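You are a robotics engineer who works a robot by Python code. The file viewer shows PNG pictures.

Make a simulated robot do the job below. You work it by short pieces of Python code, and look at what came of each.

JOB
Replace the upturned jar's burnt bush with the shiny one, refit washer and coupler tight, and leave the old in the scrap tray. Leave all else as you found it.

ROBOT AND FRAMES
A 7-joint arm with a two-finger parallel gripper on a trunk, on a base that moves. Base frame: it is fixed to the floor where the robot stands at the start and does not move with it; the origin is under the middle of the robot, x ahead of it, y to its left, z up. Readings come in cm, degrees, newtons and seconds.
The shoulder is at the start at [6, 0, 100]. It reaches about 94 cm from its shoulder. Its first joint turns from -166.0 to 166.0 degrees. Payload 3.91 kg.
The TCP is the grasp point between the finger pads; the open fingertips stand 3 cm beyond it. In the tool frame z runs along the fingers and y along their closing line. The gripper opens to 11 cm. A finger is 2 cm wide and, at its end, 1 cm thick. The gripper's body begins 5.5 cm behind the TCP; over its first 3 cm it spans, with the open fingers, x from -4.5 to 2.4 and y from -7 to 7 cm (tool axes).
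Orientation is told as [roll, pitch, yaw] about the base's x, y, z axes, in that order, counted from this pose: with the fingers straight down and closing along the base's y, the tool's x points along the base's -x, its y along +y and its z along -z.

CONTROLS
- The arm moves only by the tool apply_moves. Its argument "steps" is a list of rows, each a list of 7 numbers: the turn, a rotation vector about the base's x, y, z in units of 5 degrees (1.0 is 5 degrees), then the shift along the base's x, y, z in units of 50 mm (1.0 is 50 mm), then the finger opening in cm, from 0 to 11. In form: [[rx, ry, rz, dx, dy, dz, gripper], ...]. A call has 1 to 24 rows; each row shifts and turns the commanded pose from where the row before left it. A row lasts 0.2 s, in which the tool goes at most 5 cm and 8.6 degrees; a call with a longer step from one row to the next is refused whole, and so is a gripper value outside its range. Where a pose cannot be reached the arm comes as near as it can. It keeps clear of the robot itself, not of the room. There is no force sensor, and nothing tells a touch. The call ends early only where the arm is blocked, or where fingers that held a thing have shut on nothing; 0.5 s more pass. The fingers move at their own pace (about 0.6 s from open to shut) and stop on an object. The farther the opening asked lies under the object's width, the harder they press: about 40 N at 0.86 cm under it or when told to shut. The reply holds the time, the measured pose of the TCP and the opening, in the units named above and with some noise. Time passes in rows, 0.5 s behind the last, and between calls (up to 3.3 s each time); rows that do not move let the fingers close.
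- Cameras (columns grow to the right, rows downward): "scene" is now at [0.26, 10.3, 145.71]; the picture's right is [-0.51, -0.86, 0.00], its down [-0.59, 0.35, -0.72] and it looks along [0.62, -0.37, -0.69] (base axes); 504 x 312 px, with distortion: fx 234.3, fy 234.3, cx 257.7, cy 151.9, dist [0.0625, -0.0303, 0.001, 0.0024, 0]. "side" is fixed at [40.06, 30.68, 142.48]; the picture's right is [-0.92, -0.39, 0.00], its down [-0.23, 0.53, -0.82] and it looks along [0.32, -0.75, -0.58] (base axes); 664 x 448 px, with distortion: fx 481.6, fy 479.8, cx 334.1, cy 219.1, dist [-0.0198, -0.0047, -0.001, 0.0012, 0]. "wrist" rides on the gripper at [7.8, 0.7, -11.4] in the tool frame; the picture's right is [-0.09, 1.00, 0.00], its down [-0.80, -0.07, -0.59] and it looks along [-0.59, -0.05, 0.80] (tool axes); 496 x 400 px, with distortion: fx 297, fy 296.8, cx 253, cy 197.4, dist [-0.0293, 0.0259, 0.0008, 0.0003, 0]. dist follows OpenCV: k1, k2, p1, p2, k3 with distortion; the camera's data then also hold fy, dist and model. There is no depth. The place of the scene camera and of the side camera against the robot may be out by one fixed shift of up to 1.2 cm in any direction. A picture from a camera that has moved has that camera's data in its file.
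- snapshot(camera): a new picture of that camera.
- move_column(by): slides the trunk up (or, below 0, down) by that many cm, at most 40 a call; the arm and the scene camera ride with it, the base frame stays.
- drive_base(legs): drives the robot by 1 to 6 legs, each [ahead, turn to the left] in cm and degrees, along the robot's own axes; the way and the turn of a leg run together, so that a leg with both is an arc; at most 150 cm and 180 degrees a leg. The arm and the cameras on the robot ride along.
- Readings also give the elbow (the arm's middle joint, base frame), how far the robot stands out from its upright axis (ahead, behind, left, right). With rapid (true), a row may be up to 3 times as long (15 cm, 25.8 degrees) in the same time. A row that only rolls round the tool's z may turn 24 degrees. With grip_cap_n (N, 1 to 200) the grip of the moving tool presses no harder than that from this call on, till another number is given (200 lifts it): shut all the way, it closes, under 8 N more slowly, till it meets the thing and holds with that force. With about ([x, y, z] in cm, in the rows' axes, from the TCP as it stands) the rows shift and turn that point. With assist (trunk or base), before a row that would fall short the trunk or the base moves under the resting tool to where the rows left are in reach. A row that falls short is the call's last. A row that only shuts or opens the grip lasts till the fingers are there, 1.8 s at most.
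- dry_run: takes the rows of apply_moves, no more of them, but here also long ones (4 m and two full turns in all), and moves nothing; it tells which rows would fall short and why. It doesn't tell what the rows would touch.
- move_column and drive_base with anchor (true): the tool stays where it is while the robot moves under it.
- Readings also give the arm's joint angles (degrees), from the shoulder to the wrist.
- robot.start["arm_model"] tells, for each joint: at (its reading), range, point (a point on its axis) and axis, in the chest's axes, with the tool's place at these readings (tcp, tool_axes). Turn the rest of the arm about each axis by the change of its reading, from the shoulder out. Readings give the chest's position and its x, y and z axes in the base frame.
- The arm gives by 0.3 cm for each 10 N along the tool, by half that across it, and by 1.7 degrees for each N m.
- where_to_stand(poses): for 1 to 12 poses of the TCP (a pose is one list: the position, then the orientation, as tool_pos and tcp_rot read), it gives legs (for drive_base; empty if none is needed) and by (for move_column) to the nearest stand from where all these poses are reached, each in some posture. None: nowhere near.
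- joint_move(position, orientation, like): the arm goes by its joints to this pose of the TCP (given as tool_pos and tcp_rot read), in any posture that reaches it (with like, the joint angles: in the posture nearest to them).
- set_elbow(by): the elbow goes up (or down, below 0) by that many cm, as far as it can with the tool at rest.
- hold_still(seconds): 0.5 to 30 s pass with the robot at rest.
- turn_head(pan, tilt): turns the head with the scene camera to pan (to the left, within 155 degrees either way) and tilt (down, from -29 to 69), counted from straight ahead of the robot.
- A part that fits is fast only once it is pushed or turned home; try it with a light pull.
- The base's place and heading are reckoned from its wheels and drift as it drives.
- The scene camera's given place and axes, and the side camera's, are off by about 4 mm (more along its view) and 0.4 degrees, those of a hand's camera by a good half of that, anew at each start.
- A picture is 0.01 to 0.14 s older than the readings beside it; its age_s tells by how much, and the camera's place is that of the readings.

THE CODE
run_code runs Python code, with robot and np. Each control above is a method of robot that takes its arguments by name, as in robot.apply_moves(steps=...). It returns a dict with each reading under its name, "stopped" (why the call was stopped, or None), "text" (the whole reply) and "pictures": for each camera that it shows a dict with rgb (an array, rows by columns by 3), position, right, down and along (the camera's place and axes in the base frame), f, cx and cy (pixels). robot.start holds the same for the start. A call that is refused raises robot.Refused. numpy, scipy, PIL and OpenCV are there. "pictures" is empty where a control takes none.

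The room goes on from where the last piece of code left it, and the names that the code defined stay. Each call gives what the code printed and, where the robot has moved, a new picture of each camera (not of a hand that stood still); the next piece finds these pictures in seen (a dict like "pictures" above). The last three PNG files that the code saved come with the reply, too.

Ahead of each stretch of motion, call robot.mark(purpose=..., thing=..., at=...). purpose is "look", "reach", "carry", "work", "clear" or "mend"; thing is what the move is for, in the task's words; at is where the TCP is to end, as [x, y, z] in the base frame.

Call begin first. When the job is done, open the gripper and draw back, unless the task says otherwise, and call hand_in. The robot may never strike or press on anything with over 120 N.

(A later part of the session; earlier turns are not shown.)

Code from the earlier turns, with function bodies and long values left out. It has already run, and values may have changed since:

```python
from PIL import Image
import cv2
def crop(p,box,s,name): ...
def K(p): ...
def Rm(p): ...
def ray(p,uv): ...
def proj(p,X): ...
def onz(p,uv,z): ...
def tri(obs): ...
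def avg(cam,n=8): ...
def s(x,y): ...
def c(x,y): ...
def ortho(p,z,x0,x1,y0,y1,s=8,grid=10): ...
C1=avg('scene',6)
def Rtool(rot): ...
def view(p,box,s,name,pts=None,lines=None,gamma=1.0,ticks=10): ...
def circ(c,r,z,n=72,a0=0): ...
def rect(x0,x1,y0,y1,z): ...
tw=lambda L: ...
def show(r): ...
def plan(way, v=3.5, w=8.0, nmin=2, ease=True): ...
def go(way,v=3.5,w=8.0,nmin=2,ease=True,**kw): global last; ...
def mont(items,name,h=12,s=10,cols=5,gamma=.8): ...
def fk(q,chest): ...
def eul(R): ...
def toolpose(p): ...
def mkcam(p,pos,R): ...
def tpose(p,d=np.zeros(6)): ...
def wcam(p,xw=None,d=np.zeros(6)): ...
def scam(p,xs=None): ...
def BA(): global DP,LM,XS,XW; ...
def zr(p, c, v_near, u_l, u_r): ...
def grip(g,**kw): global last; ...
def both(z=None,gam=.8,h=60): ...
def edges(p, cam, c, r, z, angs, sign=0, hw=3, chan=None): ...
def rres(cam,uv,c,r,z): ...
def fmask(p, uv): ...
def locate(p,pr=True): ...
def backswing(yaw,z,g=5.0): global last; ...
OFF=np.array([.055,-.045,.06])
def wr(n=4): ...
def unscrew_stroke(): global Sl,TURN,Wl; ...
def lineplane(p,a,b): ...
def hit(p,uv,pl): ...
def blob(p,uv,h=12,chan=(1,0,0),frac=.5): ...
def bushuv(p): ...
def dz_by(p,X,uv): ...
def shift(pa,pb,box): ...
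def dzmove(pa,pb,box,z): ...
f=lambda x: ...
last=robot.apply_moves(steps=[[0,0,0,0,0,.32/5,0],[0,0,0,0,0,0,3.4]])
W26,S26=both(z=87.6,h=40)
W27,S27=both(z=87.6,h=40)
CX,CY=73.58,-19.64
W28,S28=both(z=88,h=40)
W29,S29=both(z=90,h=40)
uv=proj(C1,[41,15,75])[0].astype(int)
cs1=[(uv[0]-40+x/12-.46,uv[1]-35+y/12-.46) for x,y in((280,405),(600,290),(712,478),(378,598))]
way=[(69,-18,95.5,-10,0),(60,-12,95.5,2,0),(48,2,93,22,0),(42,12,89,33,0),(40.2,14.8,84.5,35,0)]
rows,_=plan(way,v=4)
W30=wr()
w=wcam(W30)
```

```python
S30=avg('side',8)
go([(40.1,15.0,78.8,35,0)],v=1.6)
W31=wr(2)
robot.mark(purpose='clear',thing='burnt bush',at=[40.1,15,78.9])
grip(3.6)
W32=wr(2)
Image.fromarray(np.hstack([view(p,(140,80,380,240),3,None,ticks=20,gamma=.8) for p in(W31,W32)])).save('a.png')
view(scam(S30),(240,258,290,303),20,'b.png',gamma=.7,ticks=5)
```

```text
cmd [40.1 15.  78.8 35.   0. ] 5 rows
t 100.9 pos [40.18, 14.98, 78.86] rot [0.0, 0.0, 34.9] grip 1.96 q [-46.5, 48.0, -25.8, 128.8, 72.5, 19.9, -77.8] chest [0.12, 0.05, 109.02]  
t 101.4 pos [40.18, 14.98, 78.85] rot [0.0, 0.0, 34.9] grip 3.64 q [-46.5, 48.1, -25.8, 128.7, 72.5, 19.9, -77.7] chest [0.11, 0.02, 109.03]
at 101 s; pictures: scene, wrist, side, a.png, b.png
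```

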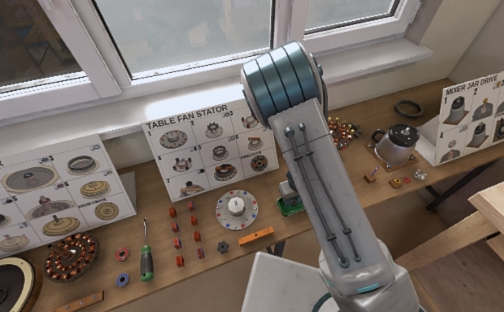

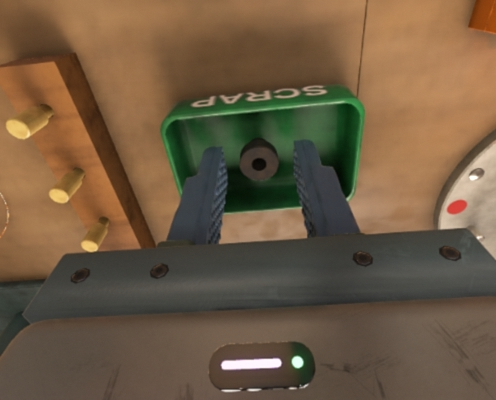

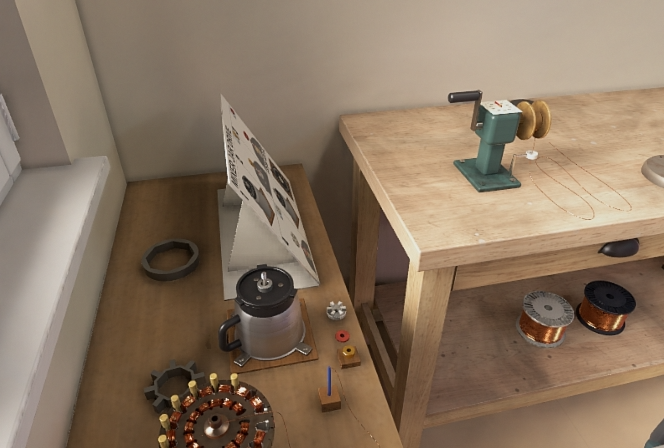

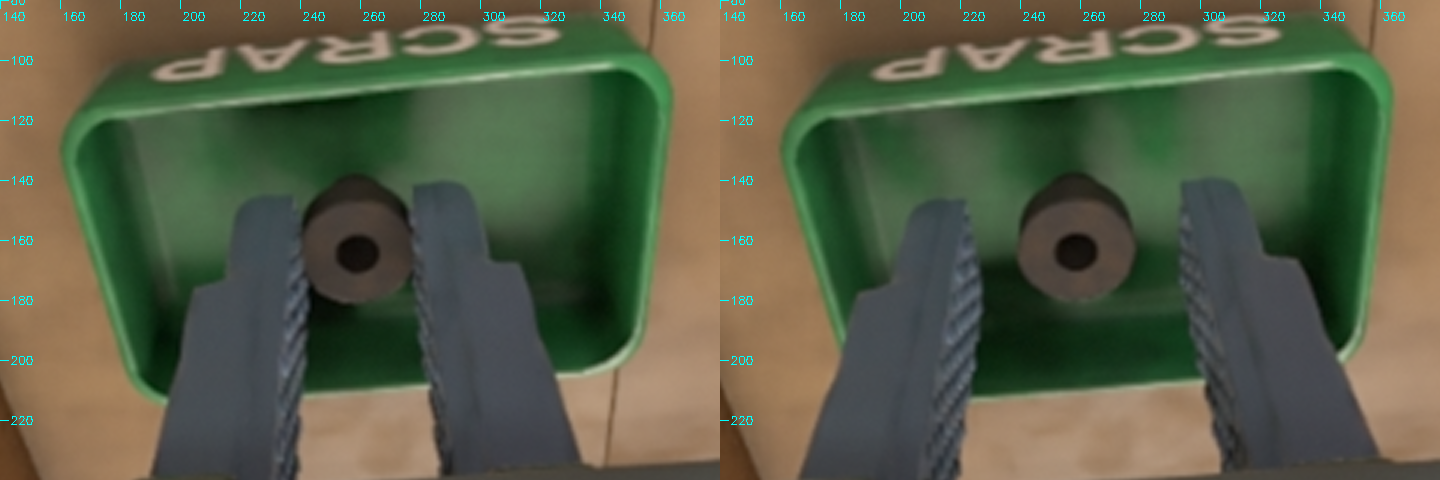

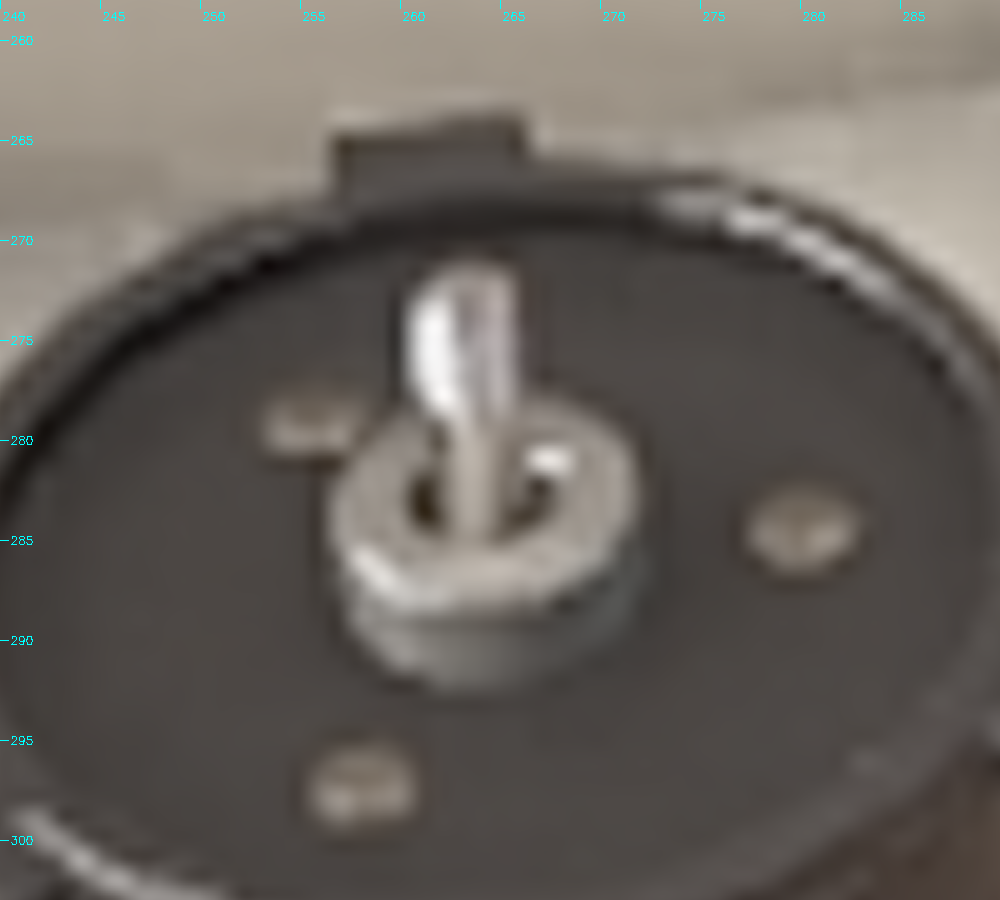

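```python
PB=np.array([58.57,-20.09])-OFF[:2]
robot.mark(purpose='reach',thing='shiny bush',at=[58.57,-20.09,78.7])
go([(40.1,15,82,35,3.6),(42,11.5,87.5,35,3.6),(48,-2,90,35,3.6),(55,-15.5,89,35,3.6),(58,-19.5,85.5,35,3.6),(*PB,80.5,35,3.6)],v=4)
W33,S33=both(z=76.3,h=40)
u=bushuv(W33);print(u,onz(wcam(W33),u,76.3))
```

```text
cmd [ 58.52 -20.04  80.5   35.     3.6 ] 14 rows
t 104.8 pos [58.5, -20.13, 80.69] rot [0.1, 0.0, 34.9] grip 3.64 q [-4.8, 63.0, -39.1, 90.3, 51.3, 46.1, -91.2] chest [0.11, 0.0, 109.07]  
[258.91780175 148.85207981] [ 58.55821426 -20.06548287  76.3       ]
at 105 s; pictures: scene, wrist, side, a.png
```

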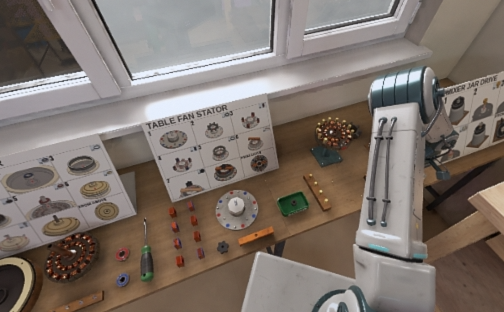

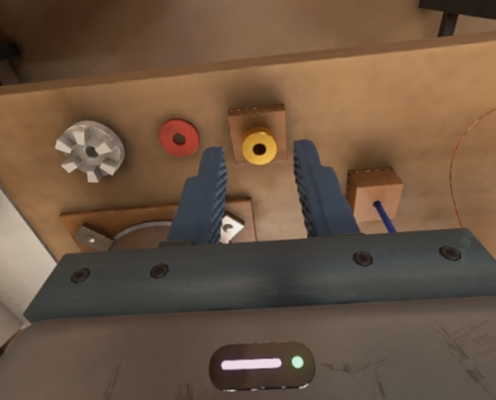

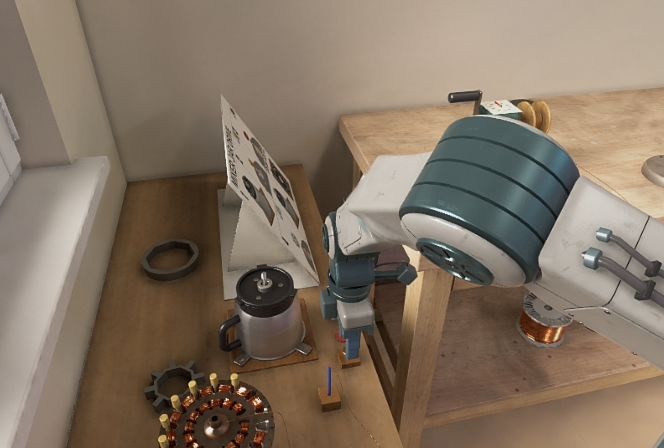

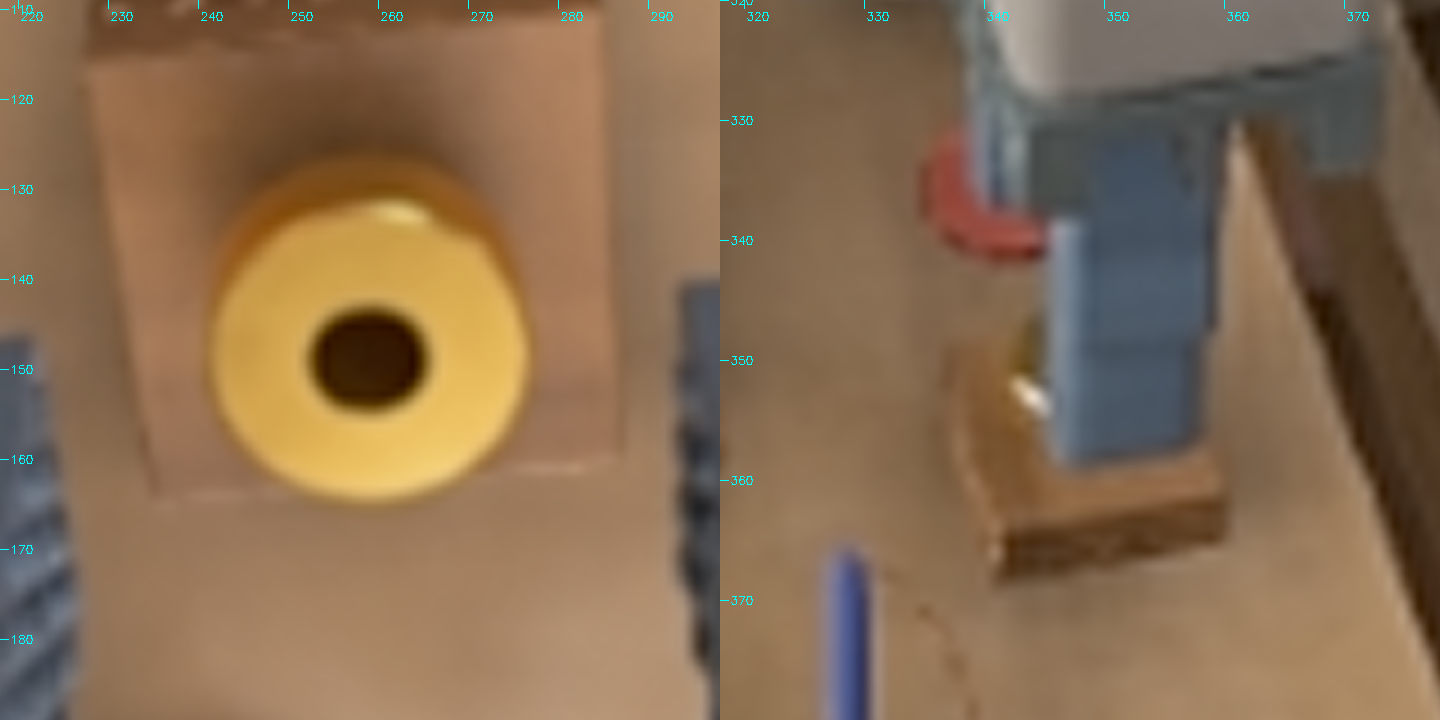

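```python
go([(*PB,78.67,35,3.3)],v=.9)
W34,S34=both(z=76.3,h=40);print(bushuv(W34))
grip(0)
W35,S35=both(z=76.3,h=40);print(bushuv(W35))
assert 1.8<last['grip_width']<2.1
robot.mark(purpose='carry',thing='shiny bush',at=[73.6,-19.67,89.95])
go([(*PB,81.3,35,0)],v=.9)
W36,S36=both(h=40);print(blob(W36,(259,164),14,frac=.7))
```

```text
cmd [ 58.52 -20.04  78.67  35.     3.3 ] 4 rows
t 105.8 pos [58.6, -19.99, 78.63] rot [0.1, 0.0, 34.9] grip 3.33 q [-4.0, 64.8, -37.7, 89.6, 52.0, 44.6, -91.6] chest [0.12, 0.01, 109.06]  
[259.58645547 165.79082483]
t 106.4 pos [58.62, -19.98, 78.66] rot [0.1, 0.1, 34.9] grip 1.96 q [-4.0, 64.7, -37.7, 89.6, 52.0, 44.6, -91.5] chest [0.12, 0.0, 109.06]  
[258.9132811  165.23257642]
cmd [ 58.52 -20.04  81.3   35.     0.  ] 4 rows
t 107.5 pos [58.64, -20.18, 81.51] rot [0.0, 0.0, 34.9] grip 1.96 q [-4.8, 61.9, -38.9, 90.7, 50.0, 46.3, -90.5] chest [0.11, 0.0, 109.06]  
[258.93417886 165.2410594 ]
at 108 s; pictures: scene, wrist, side, a.png
```

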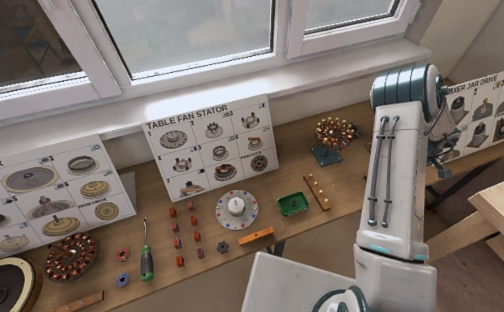

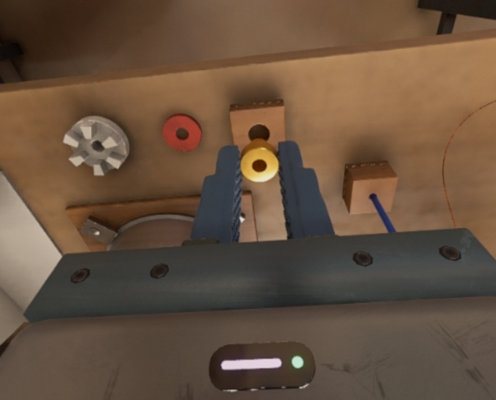

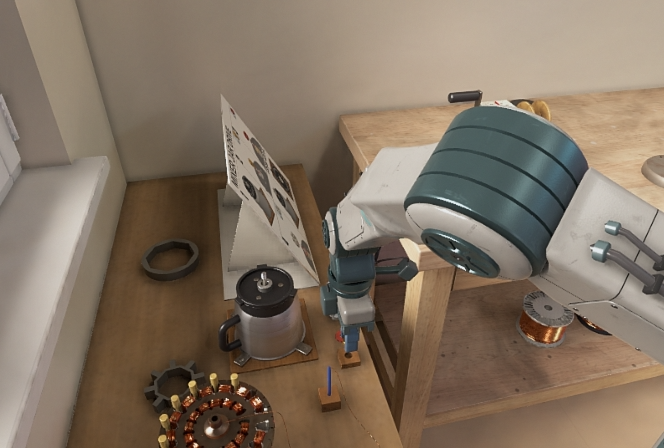

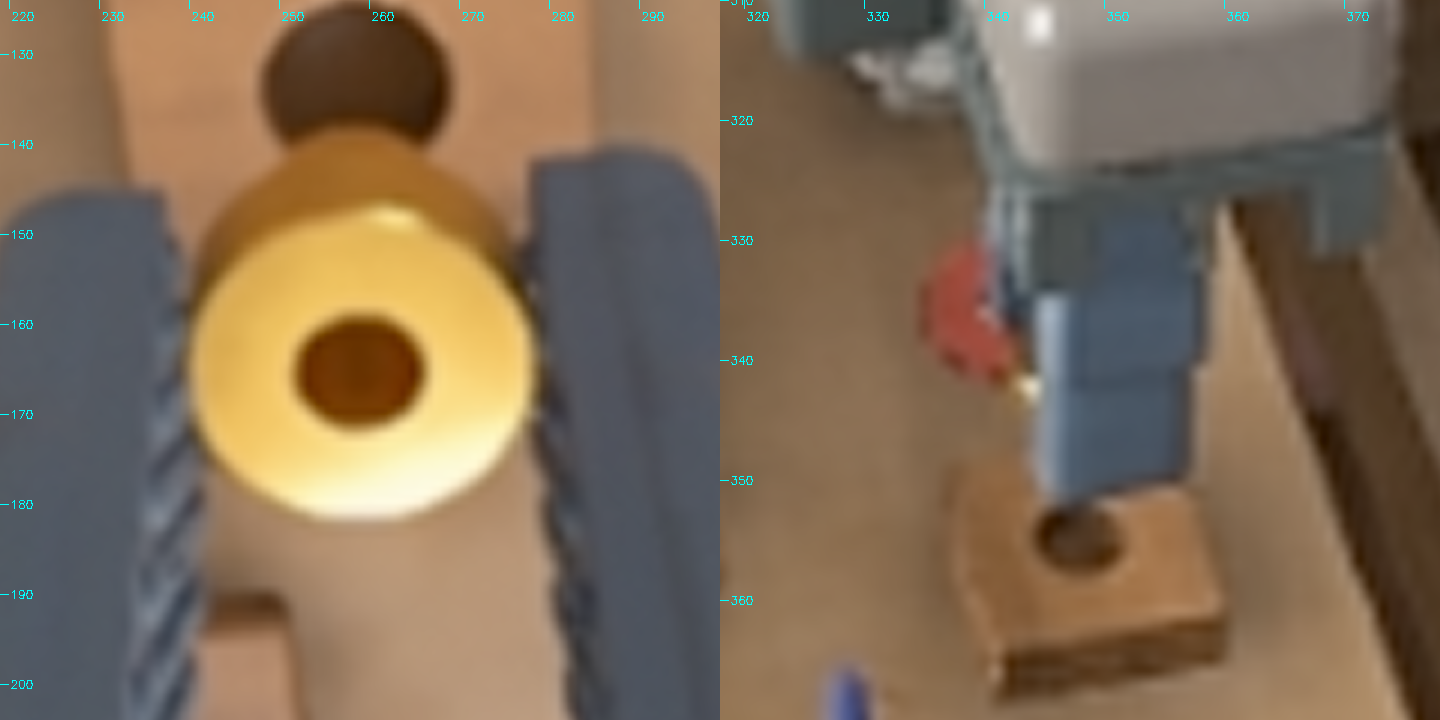

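```python
go([(58.8,-20.05,87,30,0),(60.5,-20,92.5,18,0),(65,-19.9,95.3,3,0),(71,-19.7,95.5,-11,0),(CX,CY,94.4,-15,0)],v=3)
W37,S37=both(z=90,h=40);locate(W37)
print(shift(W29,W37,(236,100,282,134)),shift(W29,W37,(215,85,305,115)))
```

```text
cmd [ 73.58 -19.64  94.4  -15.     0.  ] 10 rows
t 110.0 pos [73.6, -19.63, 94.63] rot [-0.2, 0.1, -15.3] grip 1.96 q [-0.3, 72.3, -53.7, 42.7, 50.9, 80.8, -18.0] chest [-0.04, 0.07, 108.92]  
yaw -15.0 d [-0.08  0.03  0.1  -0.53] tip-axis [-0.043  0.009] in tool [-0.044  0.003] tipz 91.56 true-cmd [-0.02 -0.01  0.16] inl 84 103
(array([-0.74372864, -0.12734222]), 0.9855661940747213) (array([-0.64291382, -0.03236389]), 0.9980798159201616)
at 110 s; pictures: scene, wrist, side, a.png
```

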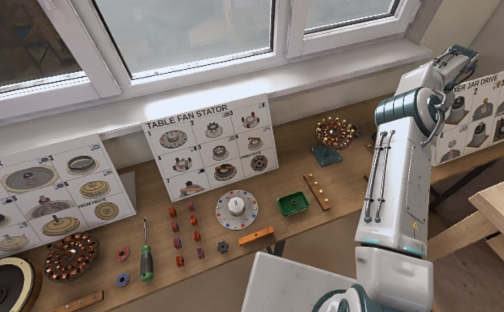

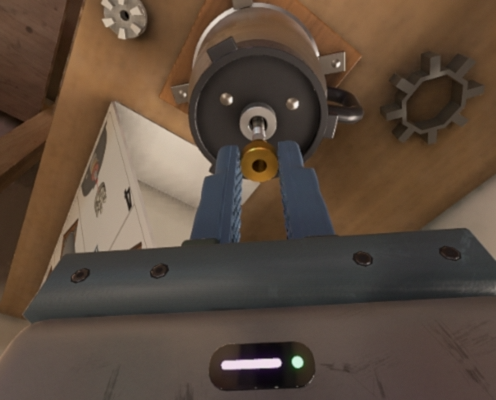

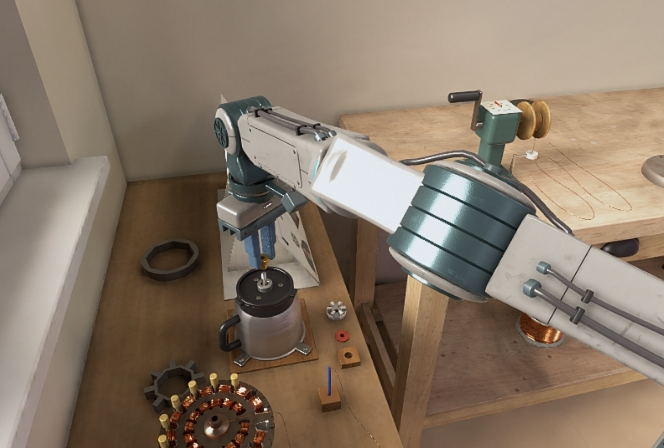

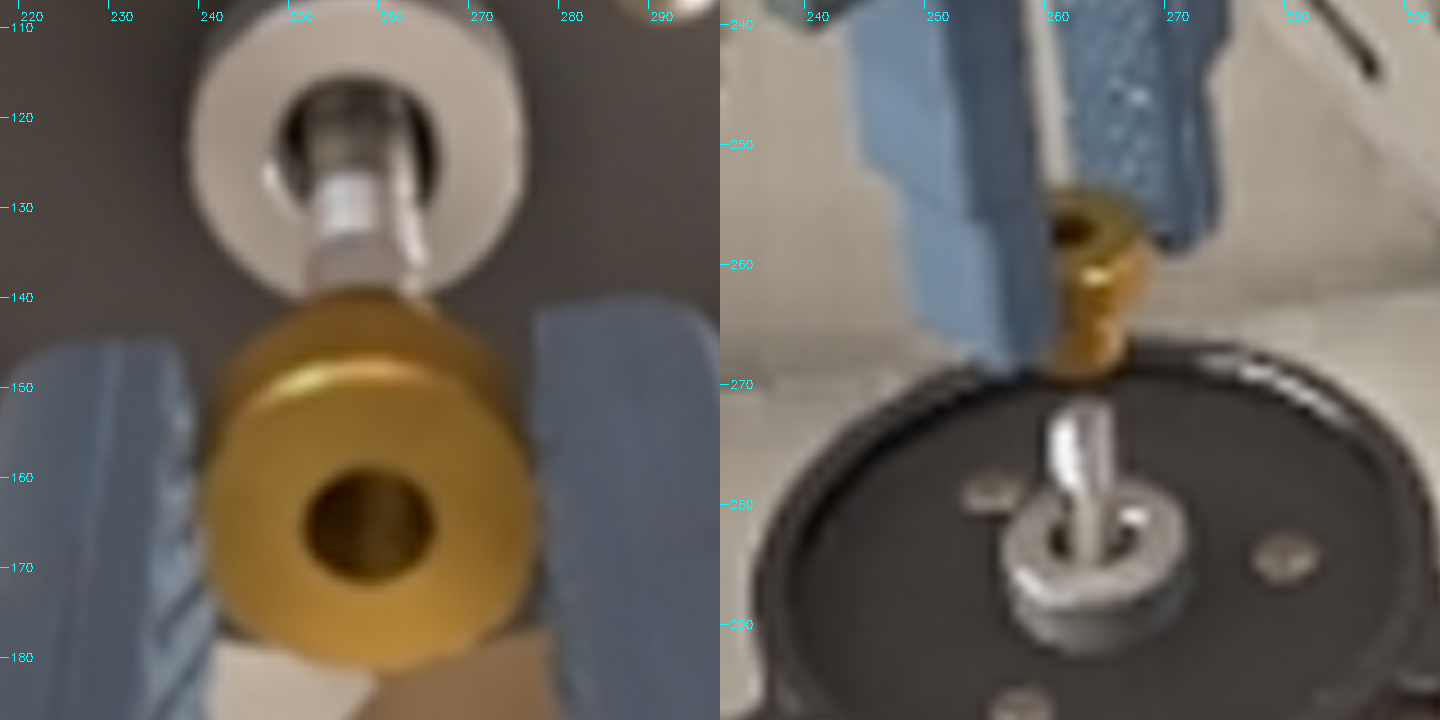

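```python
CX2,CY2=CX+.01,CY-.03
go([(CX2,CY2,93.9,-15,0),(CX2,CY2,93.0,-15,0)],v=.35)
W38,S38=both(z=89.5,h=40);locate(W38);print(blob(W38,(259,164),14,frac=.7))
```

```text
cmd [ 73.59 -19.67  93.   -15.     0.  ] 6 rows
t 111.4 pos [73.74, -19.68, 93.14] rot [-0.1, 0.3, -15.2] grip 1.96 q [-0.2, 73.3, -53.1, 43.0, 51.0, 79.6, -18.2] chest [-0.01, 0.05, 108.91]  
yaw -15.0 d [-0.04  0.04  0.   -0.59] tip-axis [ 0.004 -0.014] in tool [0.007 0.013] tipz 90.06 true-cmd [ 0.01 -0.01  0.06] inl 92 100
[259.09416009 165.1397817 ]
at 111 s; pictures: scene, wrist, side, a.png
```

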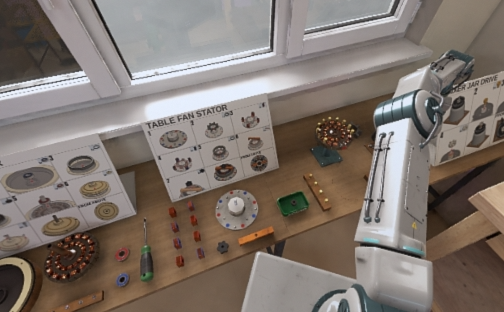

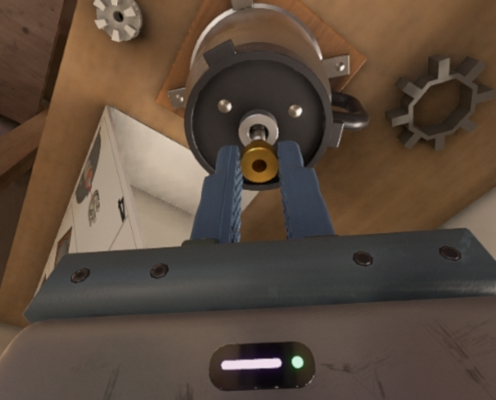

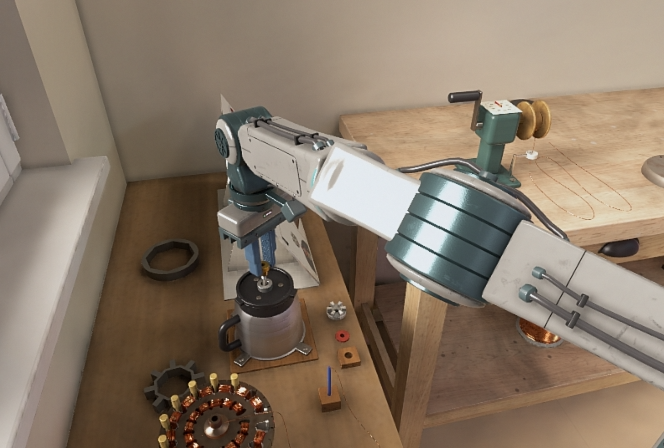

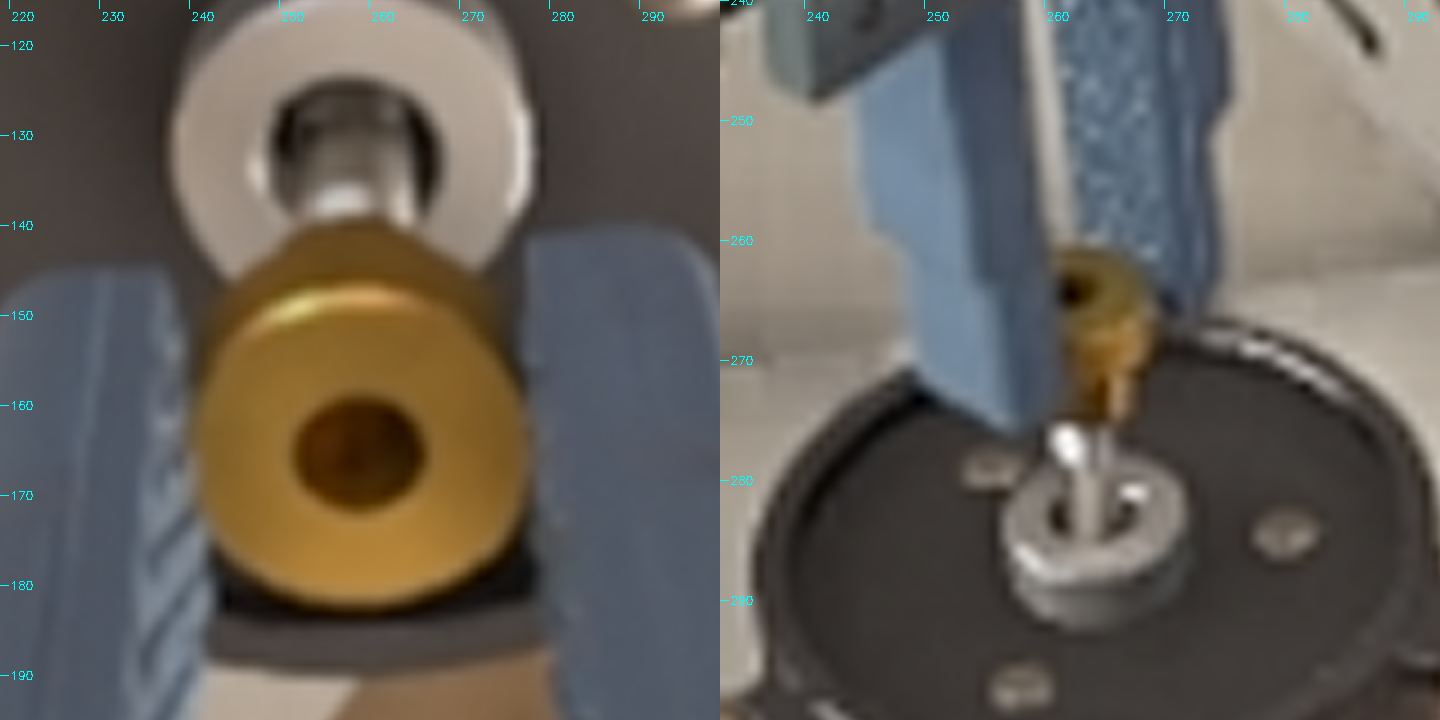

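```python
go([(CX2,CY2,90.75,-15,0)],v=.5)
W39,S39=both(z=88,h=40);locate(W39)
```

```text
cmd [ 73.59 -19.67  90.75 -15.     0.  ] 6 rows
t 112.9 pos [73.63, -19.67, 90.89] rot [-0.2, 0.2, -15.2] grip 1.96 q [-0.3, 74.7, -52.2, 43.9, 51.2, 77.4, -18.6] chest [-0.01, 0.05, 108.91]  
yaw -15.0 d [-0.07  0.06  0.08 -0.56] tip-axis [-0.029  0.004] in tool [-0.029  0.004] tipz 87.89 true-cmd [-0.02  0.01  0.14] inl 90 100
at 113 s; pictures: scene, wrist, side, a.png
```

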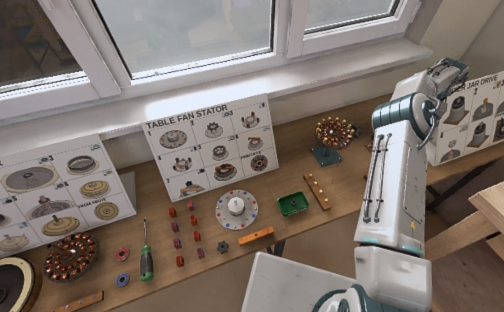

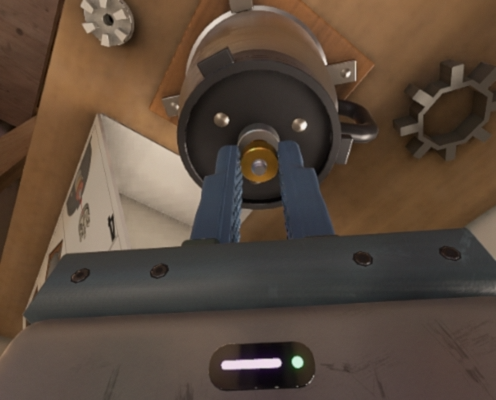

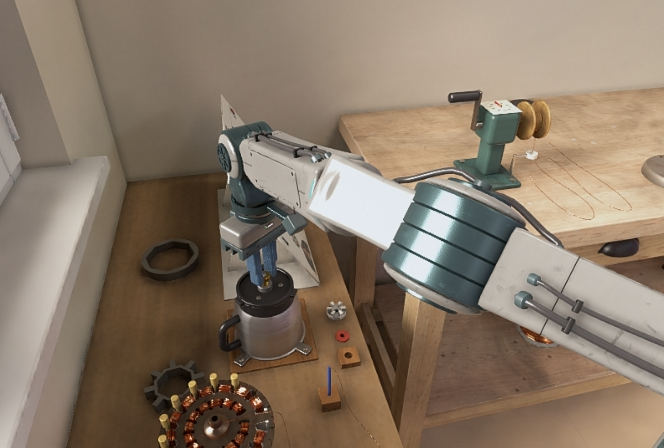

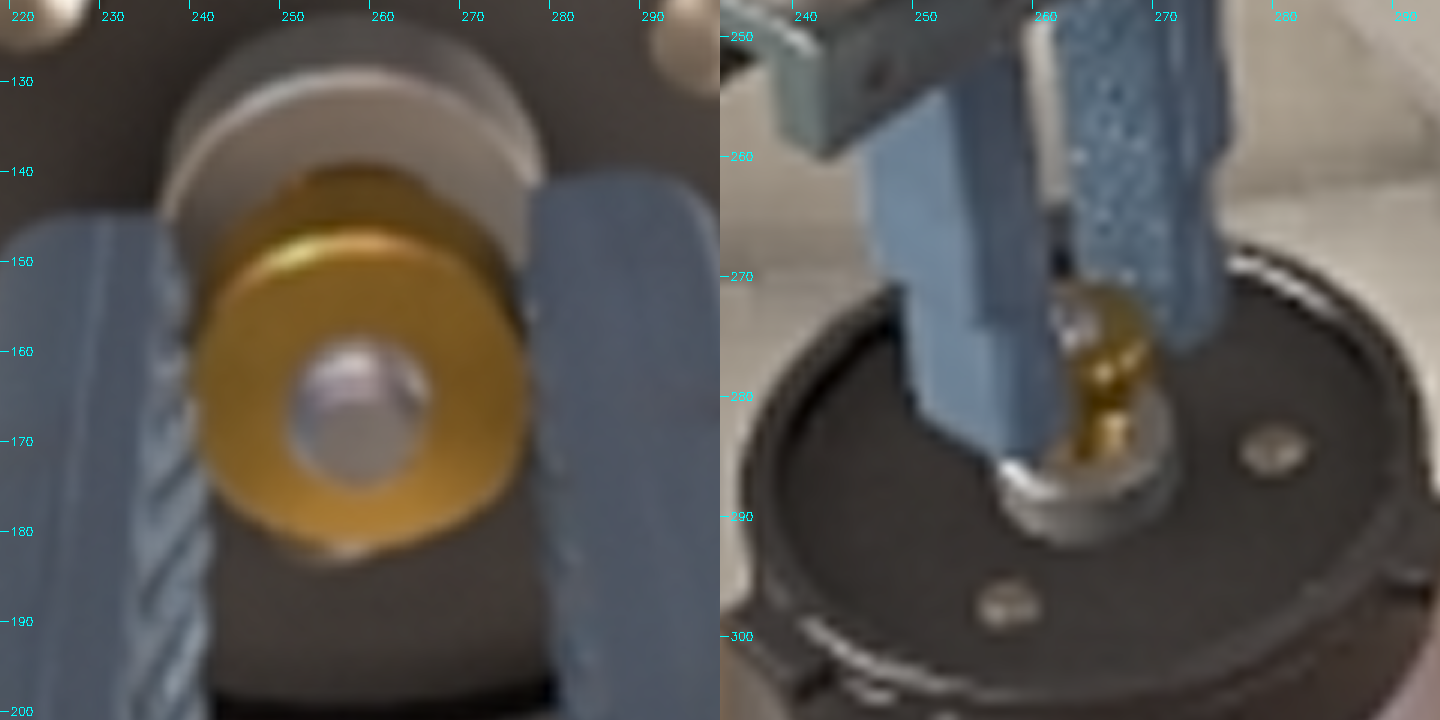

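```python
robot.mark(purpose='work',thing='shiny bush',at=[73.6,-19.67,89.9])
go([(CX2,CY2,89.05,-15,0)],v=.35)
W40,S40=both(z=87.6,h=40)
def relocate(p,z): p['tp']=np.r_[p['tp'][:2],z];return locate(p)
relocate(W40,89.9)
Image.fromarray(np.hstack([view(p,(220,120,300,200),9,None,gamma=.6) for p in(W27,W40)])).save('b.png')
```

```text
cmd [ 73.59 -19.67  89.05 -15.     0.  ] 6 rows
t 114.3 pos [73.6, -19.81, 89.77] rot [0.0, 0.0, -15.3] grip 1.96 q [0.0, 75.6, -51.6, 43.5, 51.3, 76.6, -18.5] chest [-0.05, 0.07, 108.96]  
yaw -15.0 d [-0.06  0.03 -0.01 -0.74] tip-axis [-0.014 -0.024] in tool [-0.007  0.027] tipz 86.89 true-cmd [-0.   -0.02  0.84] inl 68 80
at 114 s; pictures: scene, wrist, side, a.png, b.png
```

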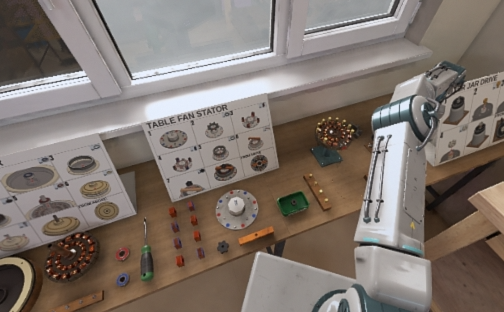

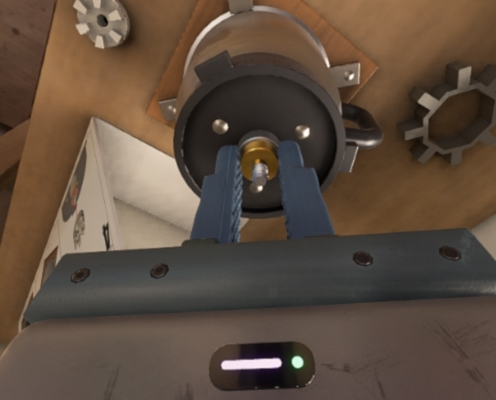

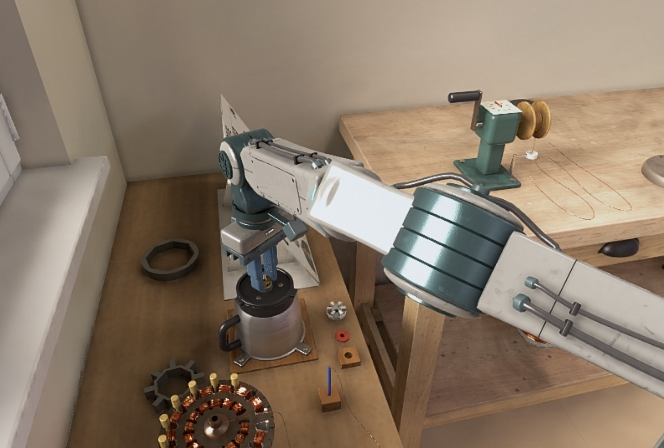

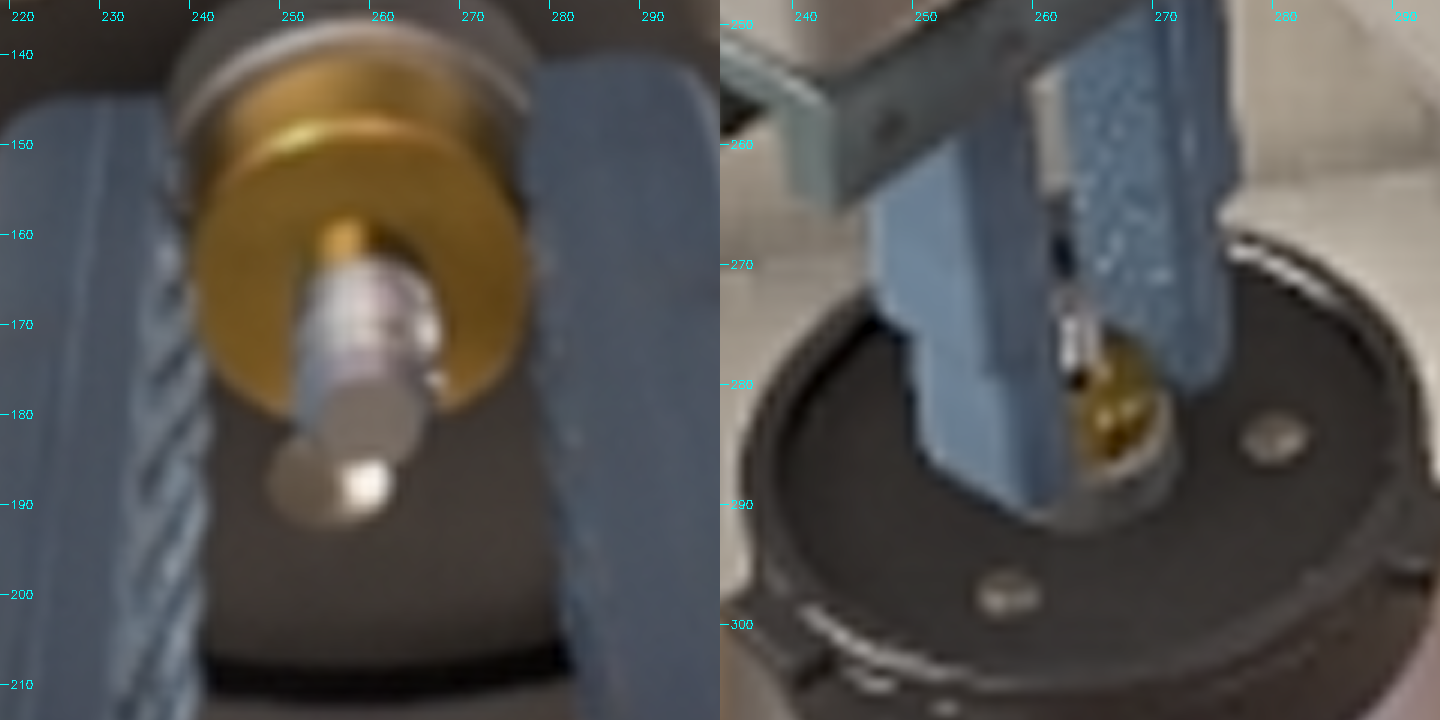

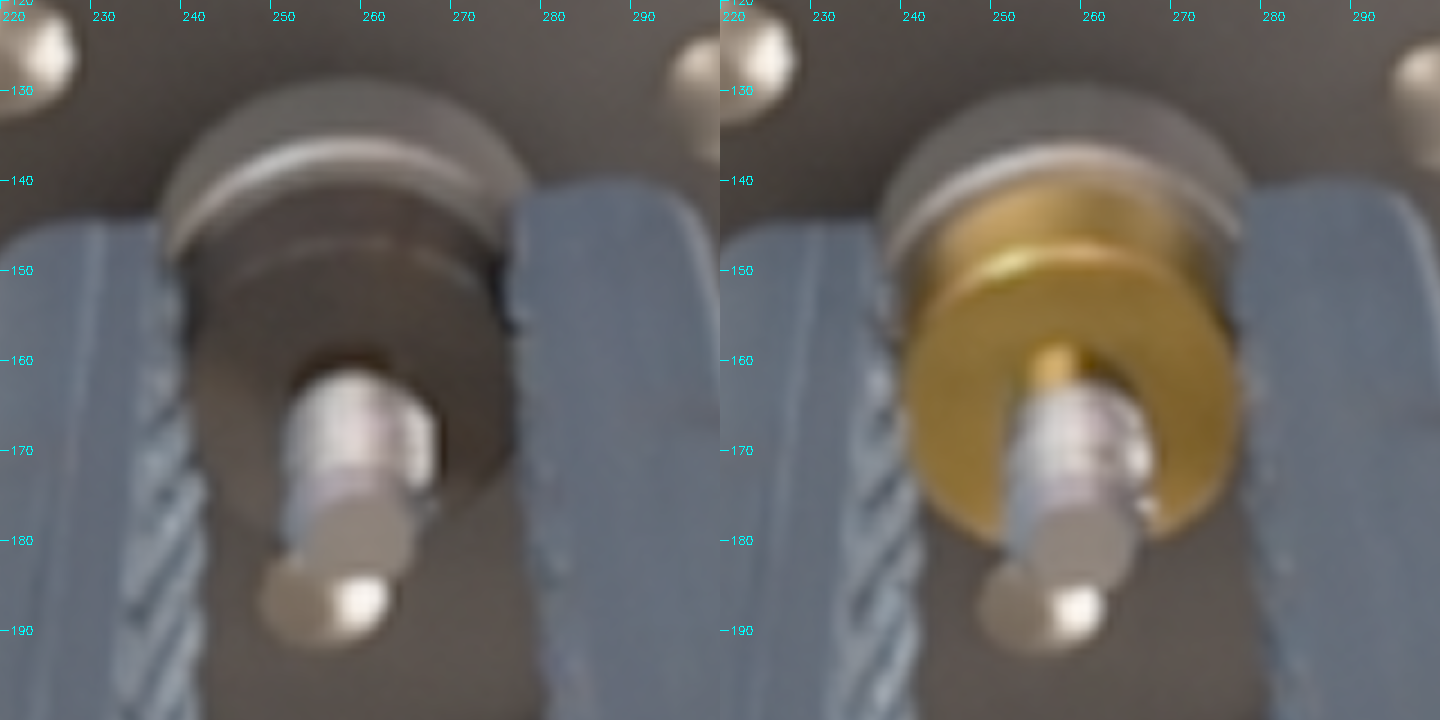

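```python
go([(CX2,CY2,89.93,-15,0)],v=.3)
W41,S41=both(z=87.6,h=40);relocate(W41,89.9)
for b in((208,112,234,140),(290,118,315,138),(240,124,276,139)): dzmove(W40,W41,b,85.8)
print(shift(W40,W41,(245,143,275,155)),shift(W40,W41,(246,174,272,195)))
```

```text
cmd [ 73.59 -19.67  89.93 -15.     0.  ] 4 rows
t 115.6 pos [73.76, -19.58, 90.01] rot [-0.1, 0.2, -15.1] grip 1.96 q [0.0, 75.2, -51.5, 43.6, 50.9, 76.9, -18.5] chest [-0.04, -0.07, 108.83]  
yaw -15.0 d [-0.06  0.02  0.19 -0.54] tip-axis [-0.016 -0.033] in tool [-0.007  0.036] tipz 87.09 true-cmd [-0.   -0.03  0.16] inl 74 79
moved dz 0.221 of 0.880 res [-0.04 -0.01] cc 0.997
moved dz 0.214 of 0.880 res [-0.04  0.01] cc 0.996
moved dz 0.260 of 0.880 res [-0.04  0.  ] cc 0.991
(array([0.18086243, 0.15988159]), 0.8843041347015392) (array([-0.04914856, -2.05903625]), 0.952756481821584)
at 116 s; pictures: scene, wrist, side, a.png
```

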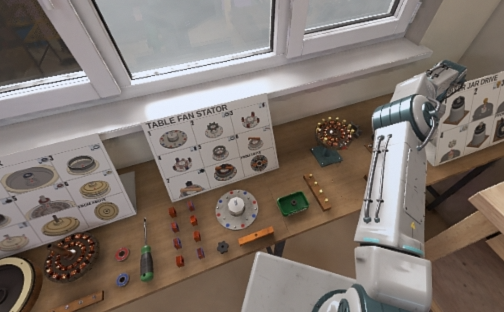

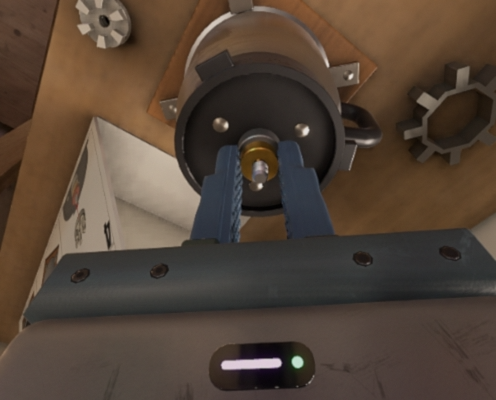

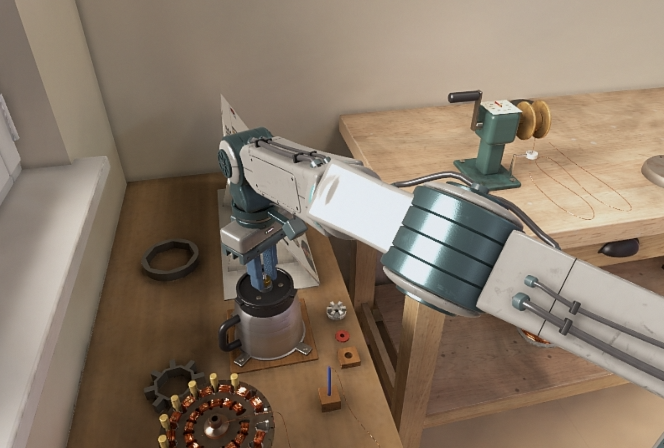

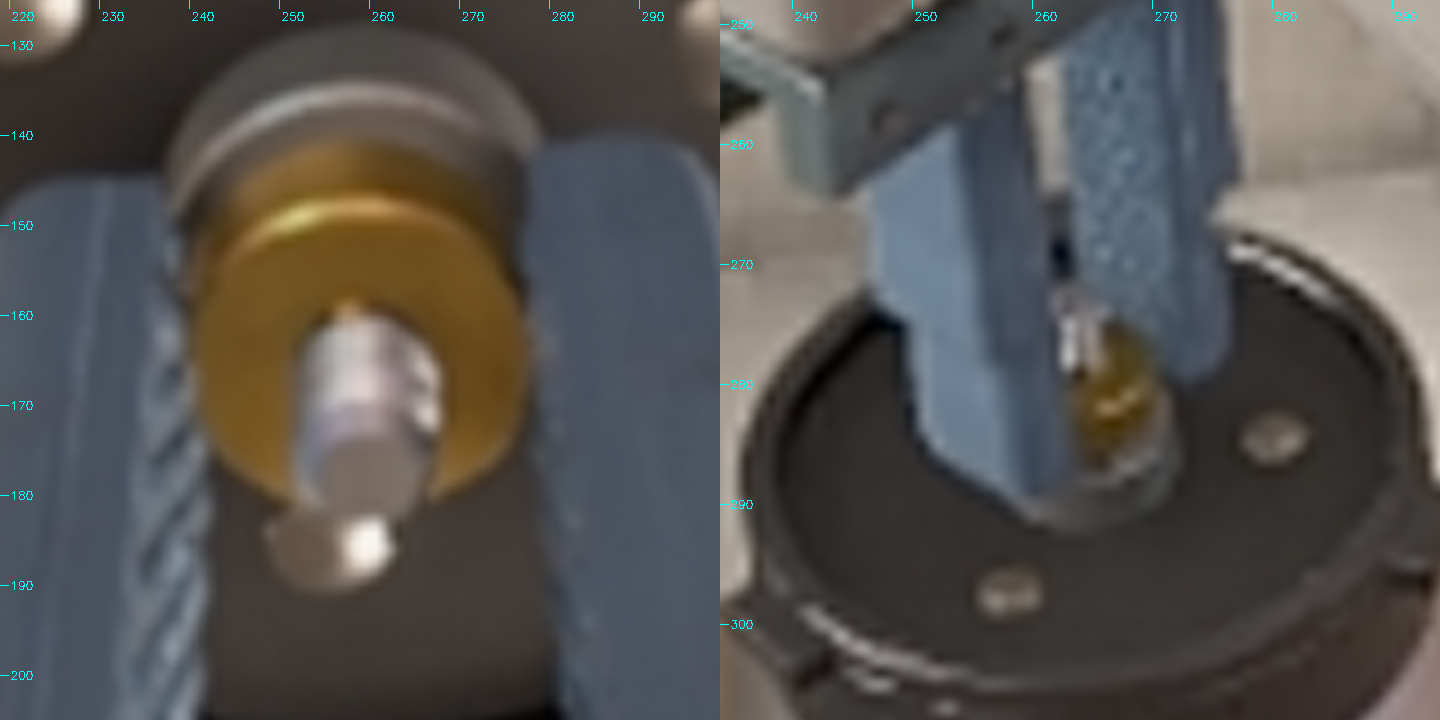

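```python
import matplotlib; matplotlib.use('Agg')
import matplotlib.pyplot as plt
```

```text
Traceback (most recent call last):
  File "code60", line 2, in <module>
    import matplotlib; matplotlib.use('Agg')
    ^^^^^^^^^^^^^^^^^
ModuleNotFoundError: No module named 'matplotlib'
at 116 s; pictures: none, as the robot has not moved
```

```python
t,R=tpose(W40);w=wcam(W40)
for h in(-1.6,-.2,0,.3,.5,.8): print(h,proj(w,t+R@[0,0,3-h]).round(1),'near edge r1',proj(w,t+R@[1,0,3-h]).round(1),'far',proj(w,t+R@[-1,0,3-h]).round(1),'r1.25',proj(w,t+R@[1.25,0,3-h]).round(1))
ims=[]
for p in(W26,W27,W40,W41):
    sh,_=shift(W26,p,(246,124,270,138));print(sh,shift(W26,p,(208,112,234,140))[0],shift(W26,p,(246,176,272,195))[0])
    q=dict(p);q['rgbf']=cv2.warpAffine(p['rgbf'].astype('f'),np.array([[1,0,-sh[0]],[0,1,-sh[1]]],float),(496,400),flags=cv2.INTER_CUBIC)
    ims.append(view(q,(248,125,272,190),14,None,gamma=.5,ticks=5))
    print(q['rgbf'][133:152,257:262].mean((1,2)).round(0))
Image.fromarray(np.hstack(ims)).save('a.png')
Image.fromarray(np.hstack([view(p,(253,268,277,296),15,None,gamma=.55,ticks=5) for p in(S26,S27,S40,S41)])).save('b.png')
Image.fromarray(np.hstack([view(p,(245,250,280,285),20,None,gamma=.65,ticks=5) for p in(S29,S37)])).save('c.png')
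```

```text
-1.6 [[258.2 146.1]] near edge r1 [[256.8 130.2]] far [[259.4 161.1]] r1.25 [[256.5 126. ]]
-0.2 [[258.6 157.8]] near edge r1 [[257.1 141.1]] far [[259.9 173.4]] r1.25 [[256.7 136.8]]
0 [[258.6 159.6]] near edge r1 [[257.2 142.8]] far [[260.  175.2]] r1.25 [[256.8 138.4]]
0.3 [[258.7 162.4]] near edge r1 [[257.2 145.4]] far [[260.1 178.2]] r1.25 [[256.9 141. ]]
0.5 [[258.8 164.3]] near edge r1 [[257.3 147.2]] far [[260.2 180.1]] r1.25 [[256.9 142.8]]
0.8 [[258.9 167.2]] near edge r1 [[257.4 150. ]] far [[260.3 183.2]] r1.25 [[257.  145.5]]
[0. 0.] [0. 0.] [0. 0.]
[ 53.  54.  53.  71. 119. 133.  90.  68.  47.  31.  31.  32.  31.  30.
  31.  36.  38.  39.  38.]
[ 0.67047119 -1.26502991] [ 0.74964905 -1.26956177] [ 0.6953125  -1.36128235]
[ 50.  51.  48.  61. 109. 125.  89.  66.  50.  34.  29.  30.  29.  28.
  30.  35.  33.  29.  28.]
[ 0.71574402 -0.57910919] [ 0.59437561 -0.66242218] [ 0.39016724 -0.37547302]
[ 51.  52.  51.  64. 111. 136. 111.  93.  88.  81.  76.  73.  70.  67.
  77. 108. 113.  76.  58.]
[ 0.65853882 -2.30937958] [ 1.02275085 -2.27565765] [ 0.33673096 -2.52278137]
[ 52.  52.  51.  68. 108. 117.  89.  72.  71.  71.  65.  59.  56.  54.
  52.  50.  77. 121. 108.]
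at 116 s; pictures: a.png, b.png, c.png
```

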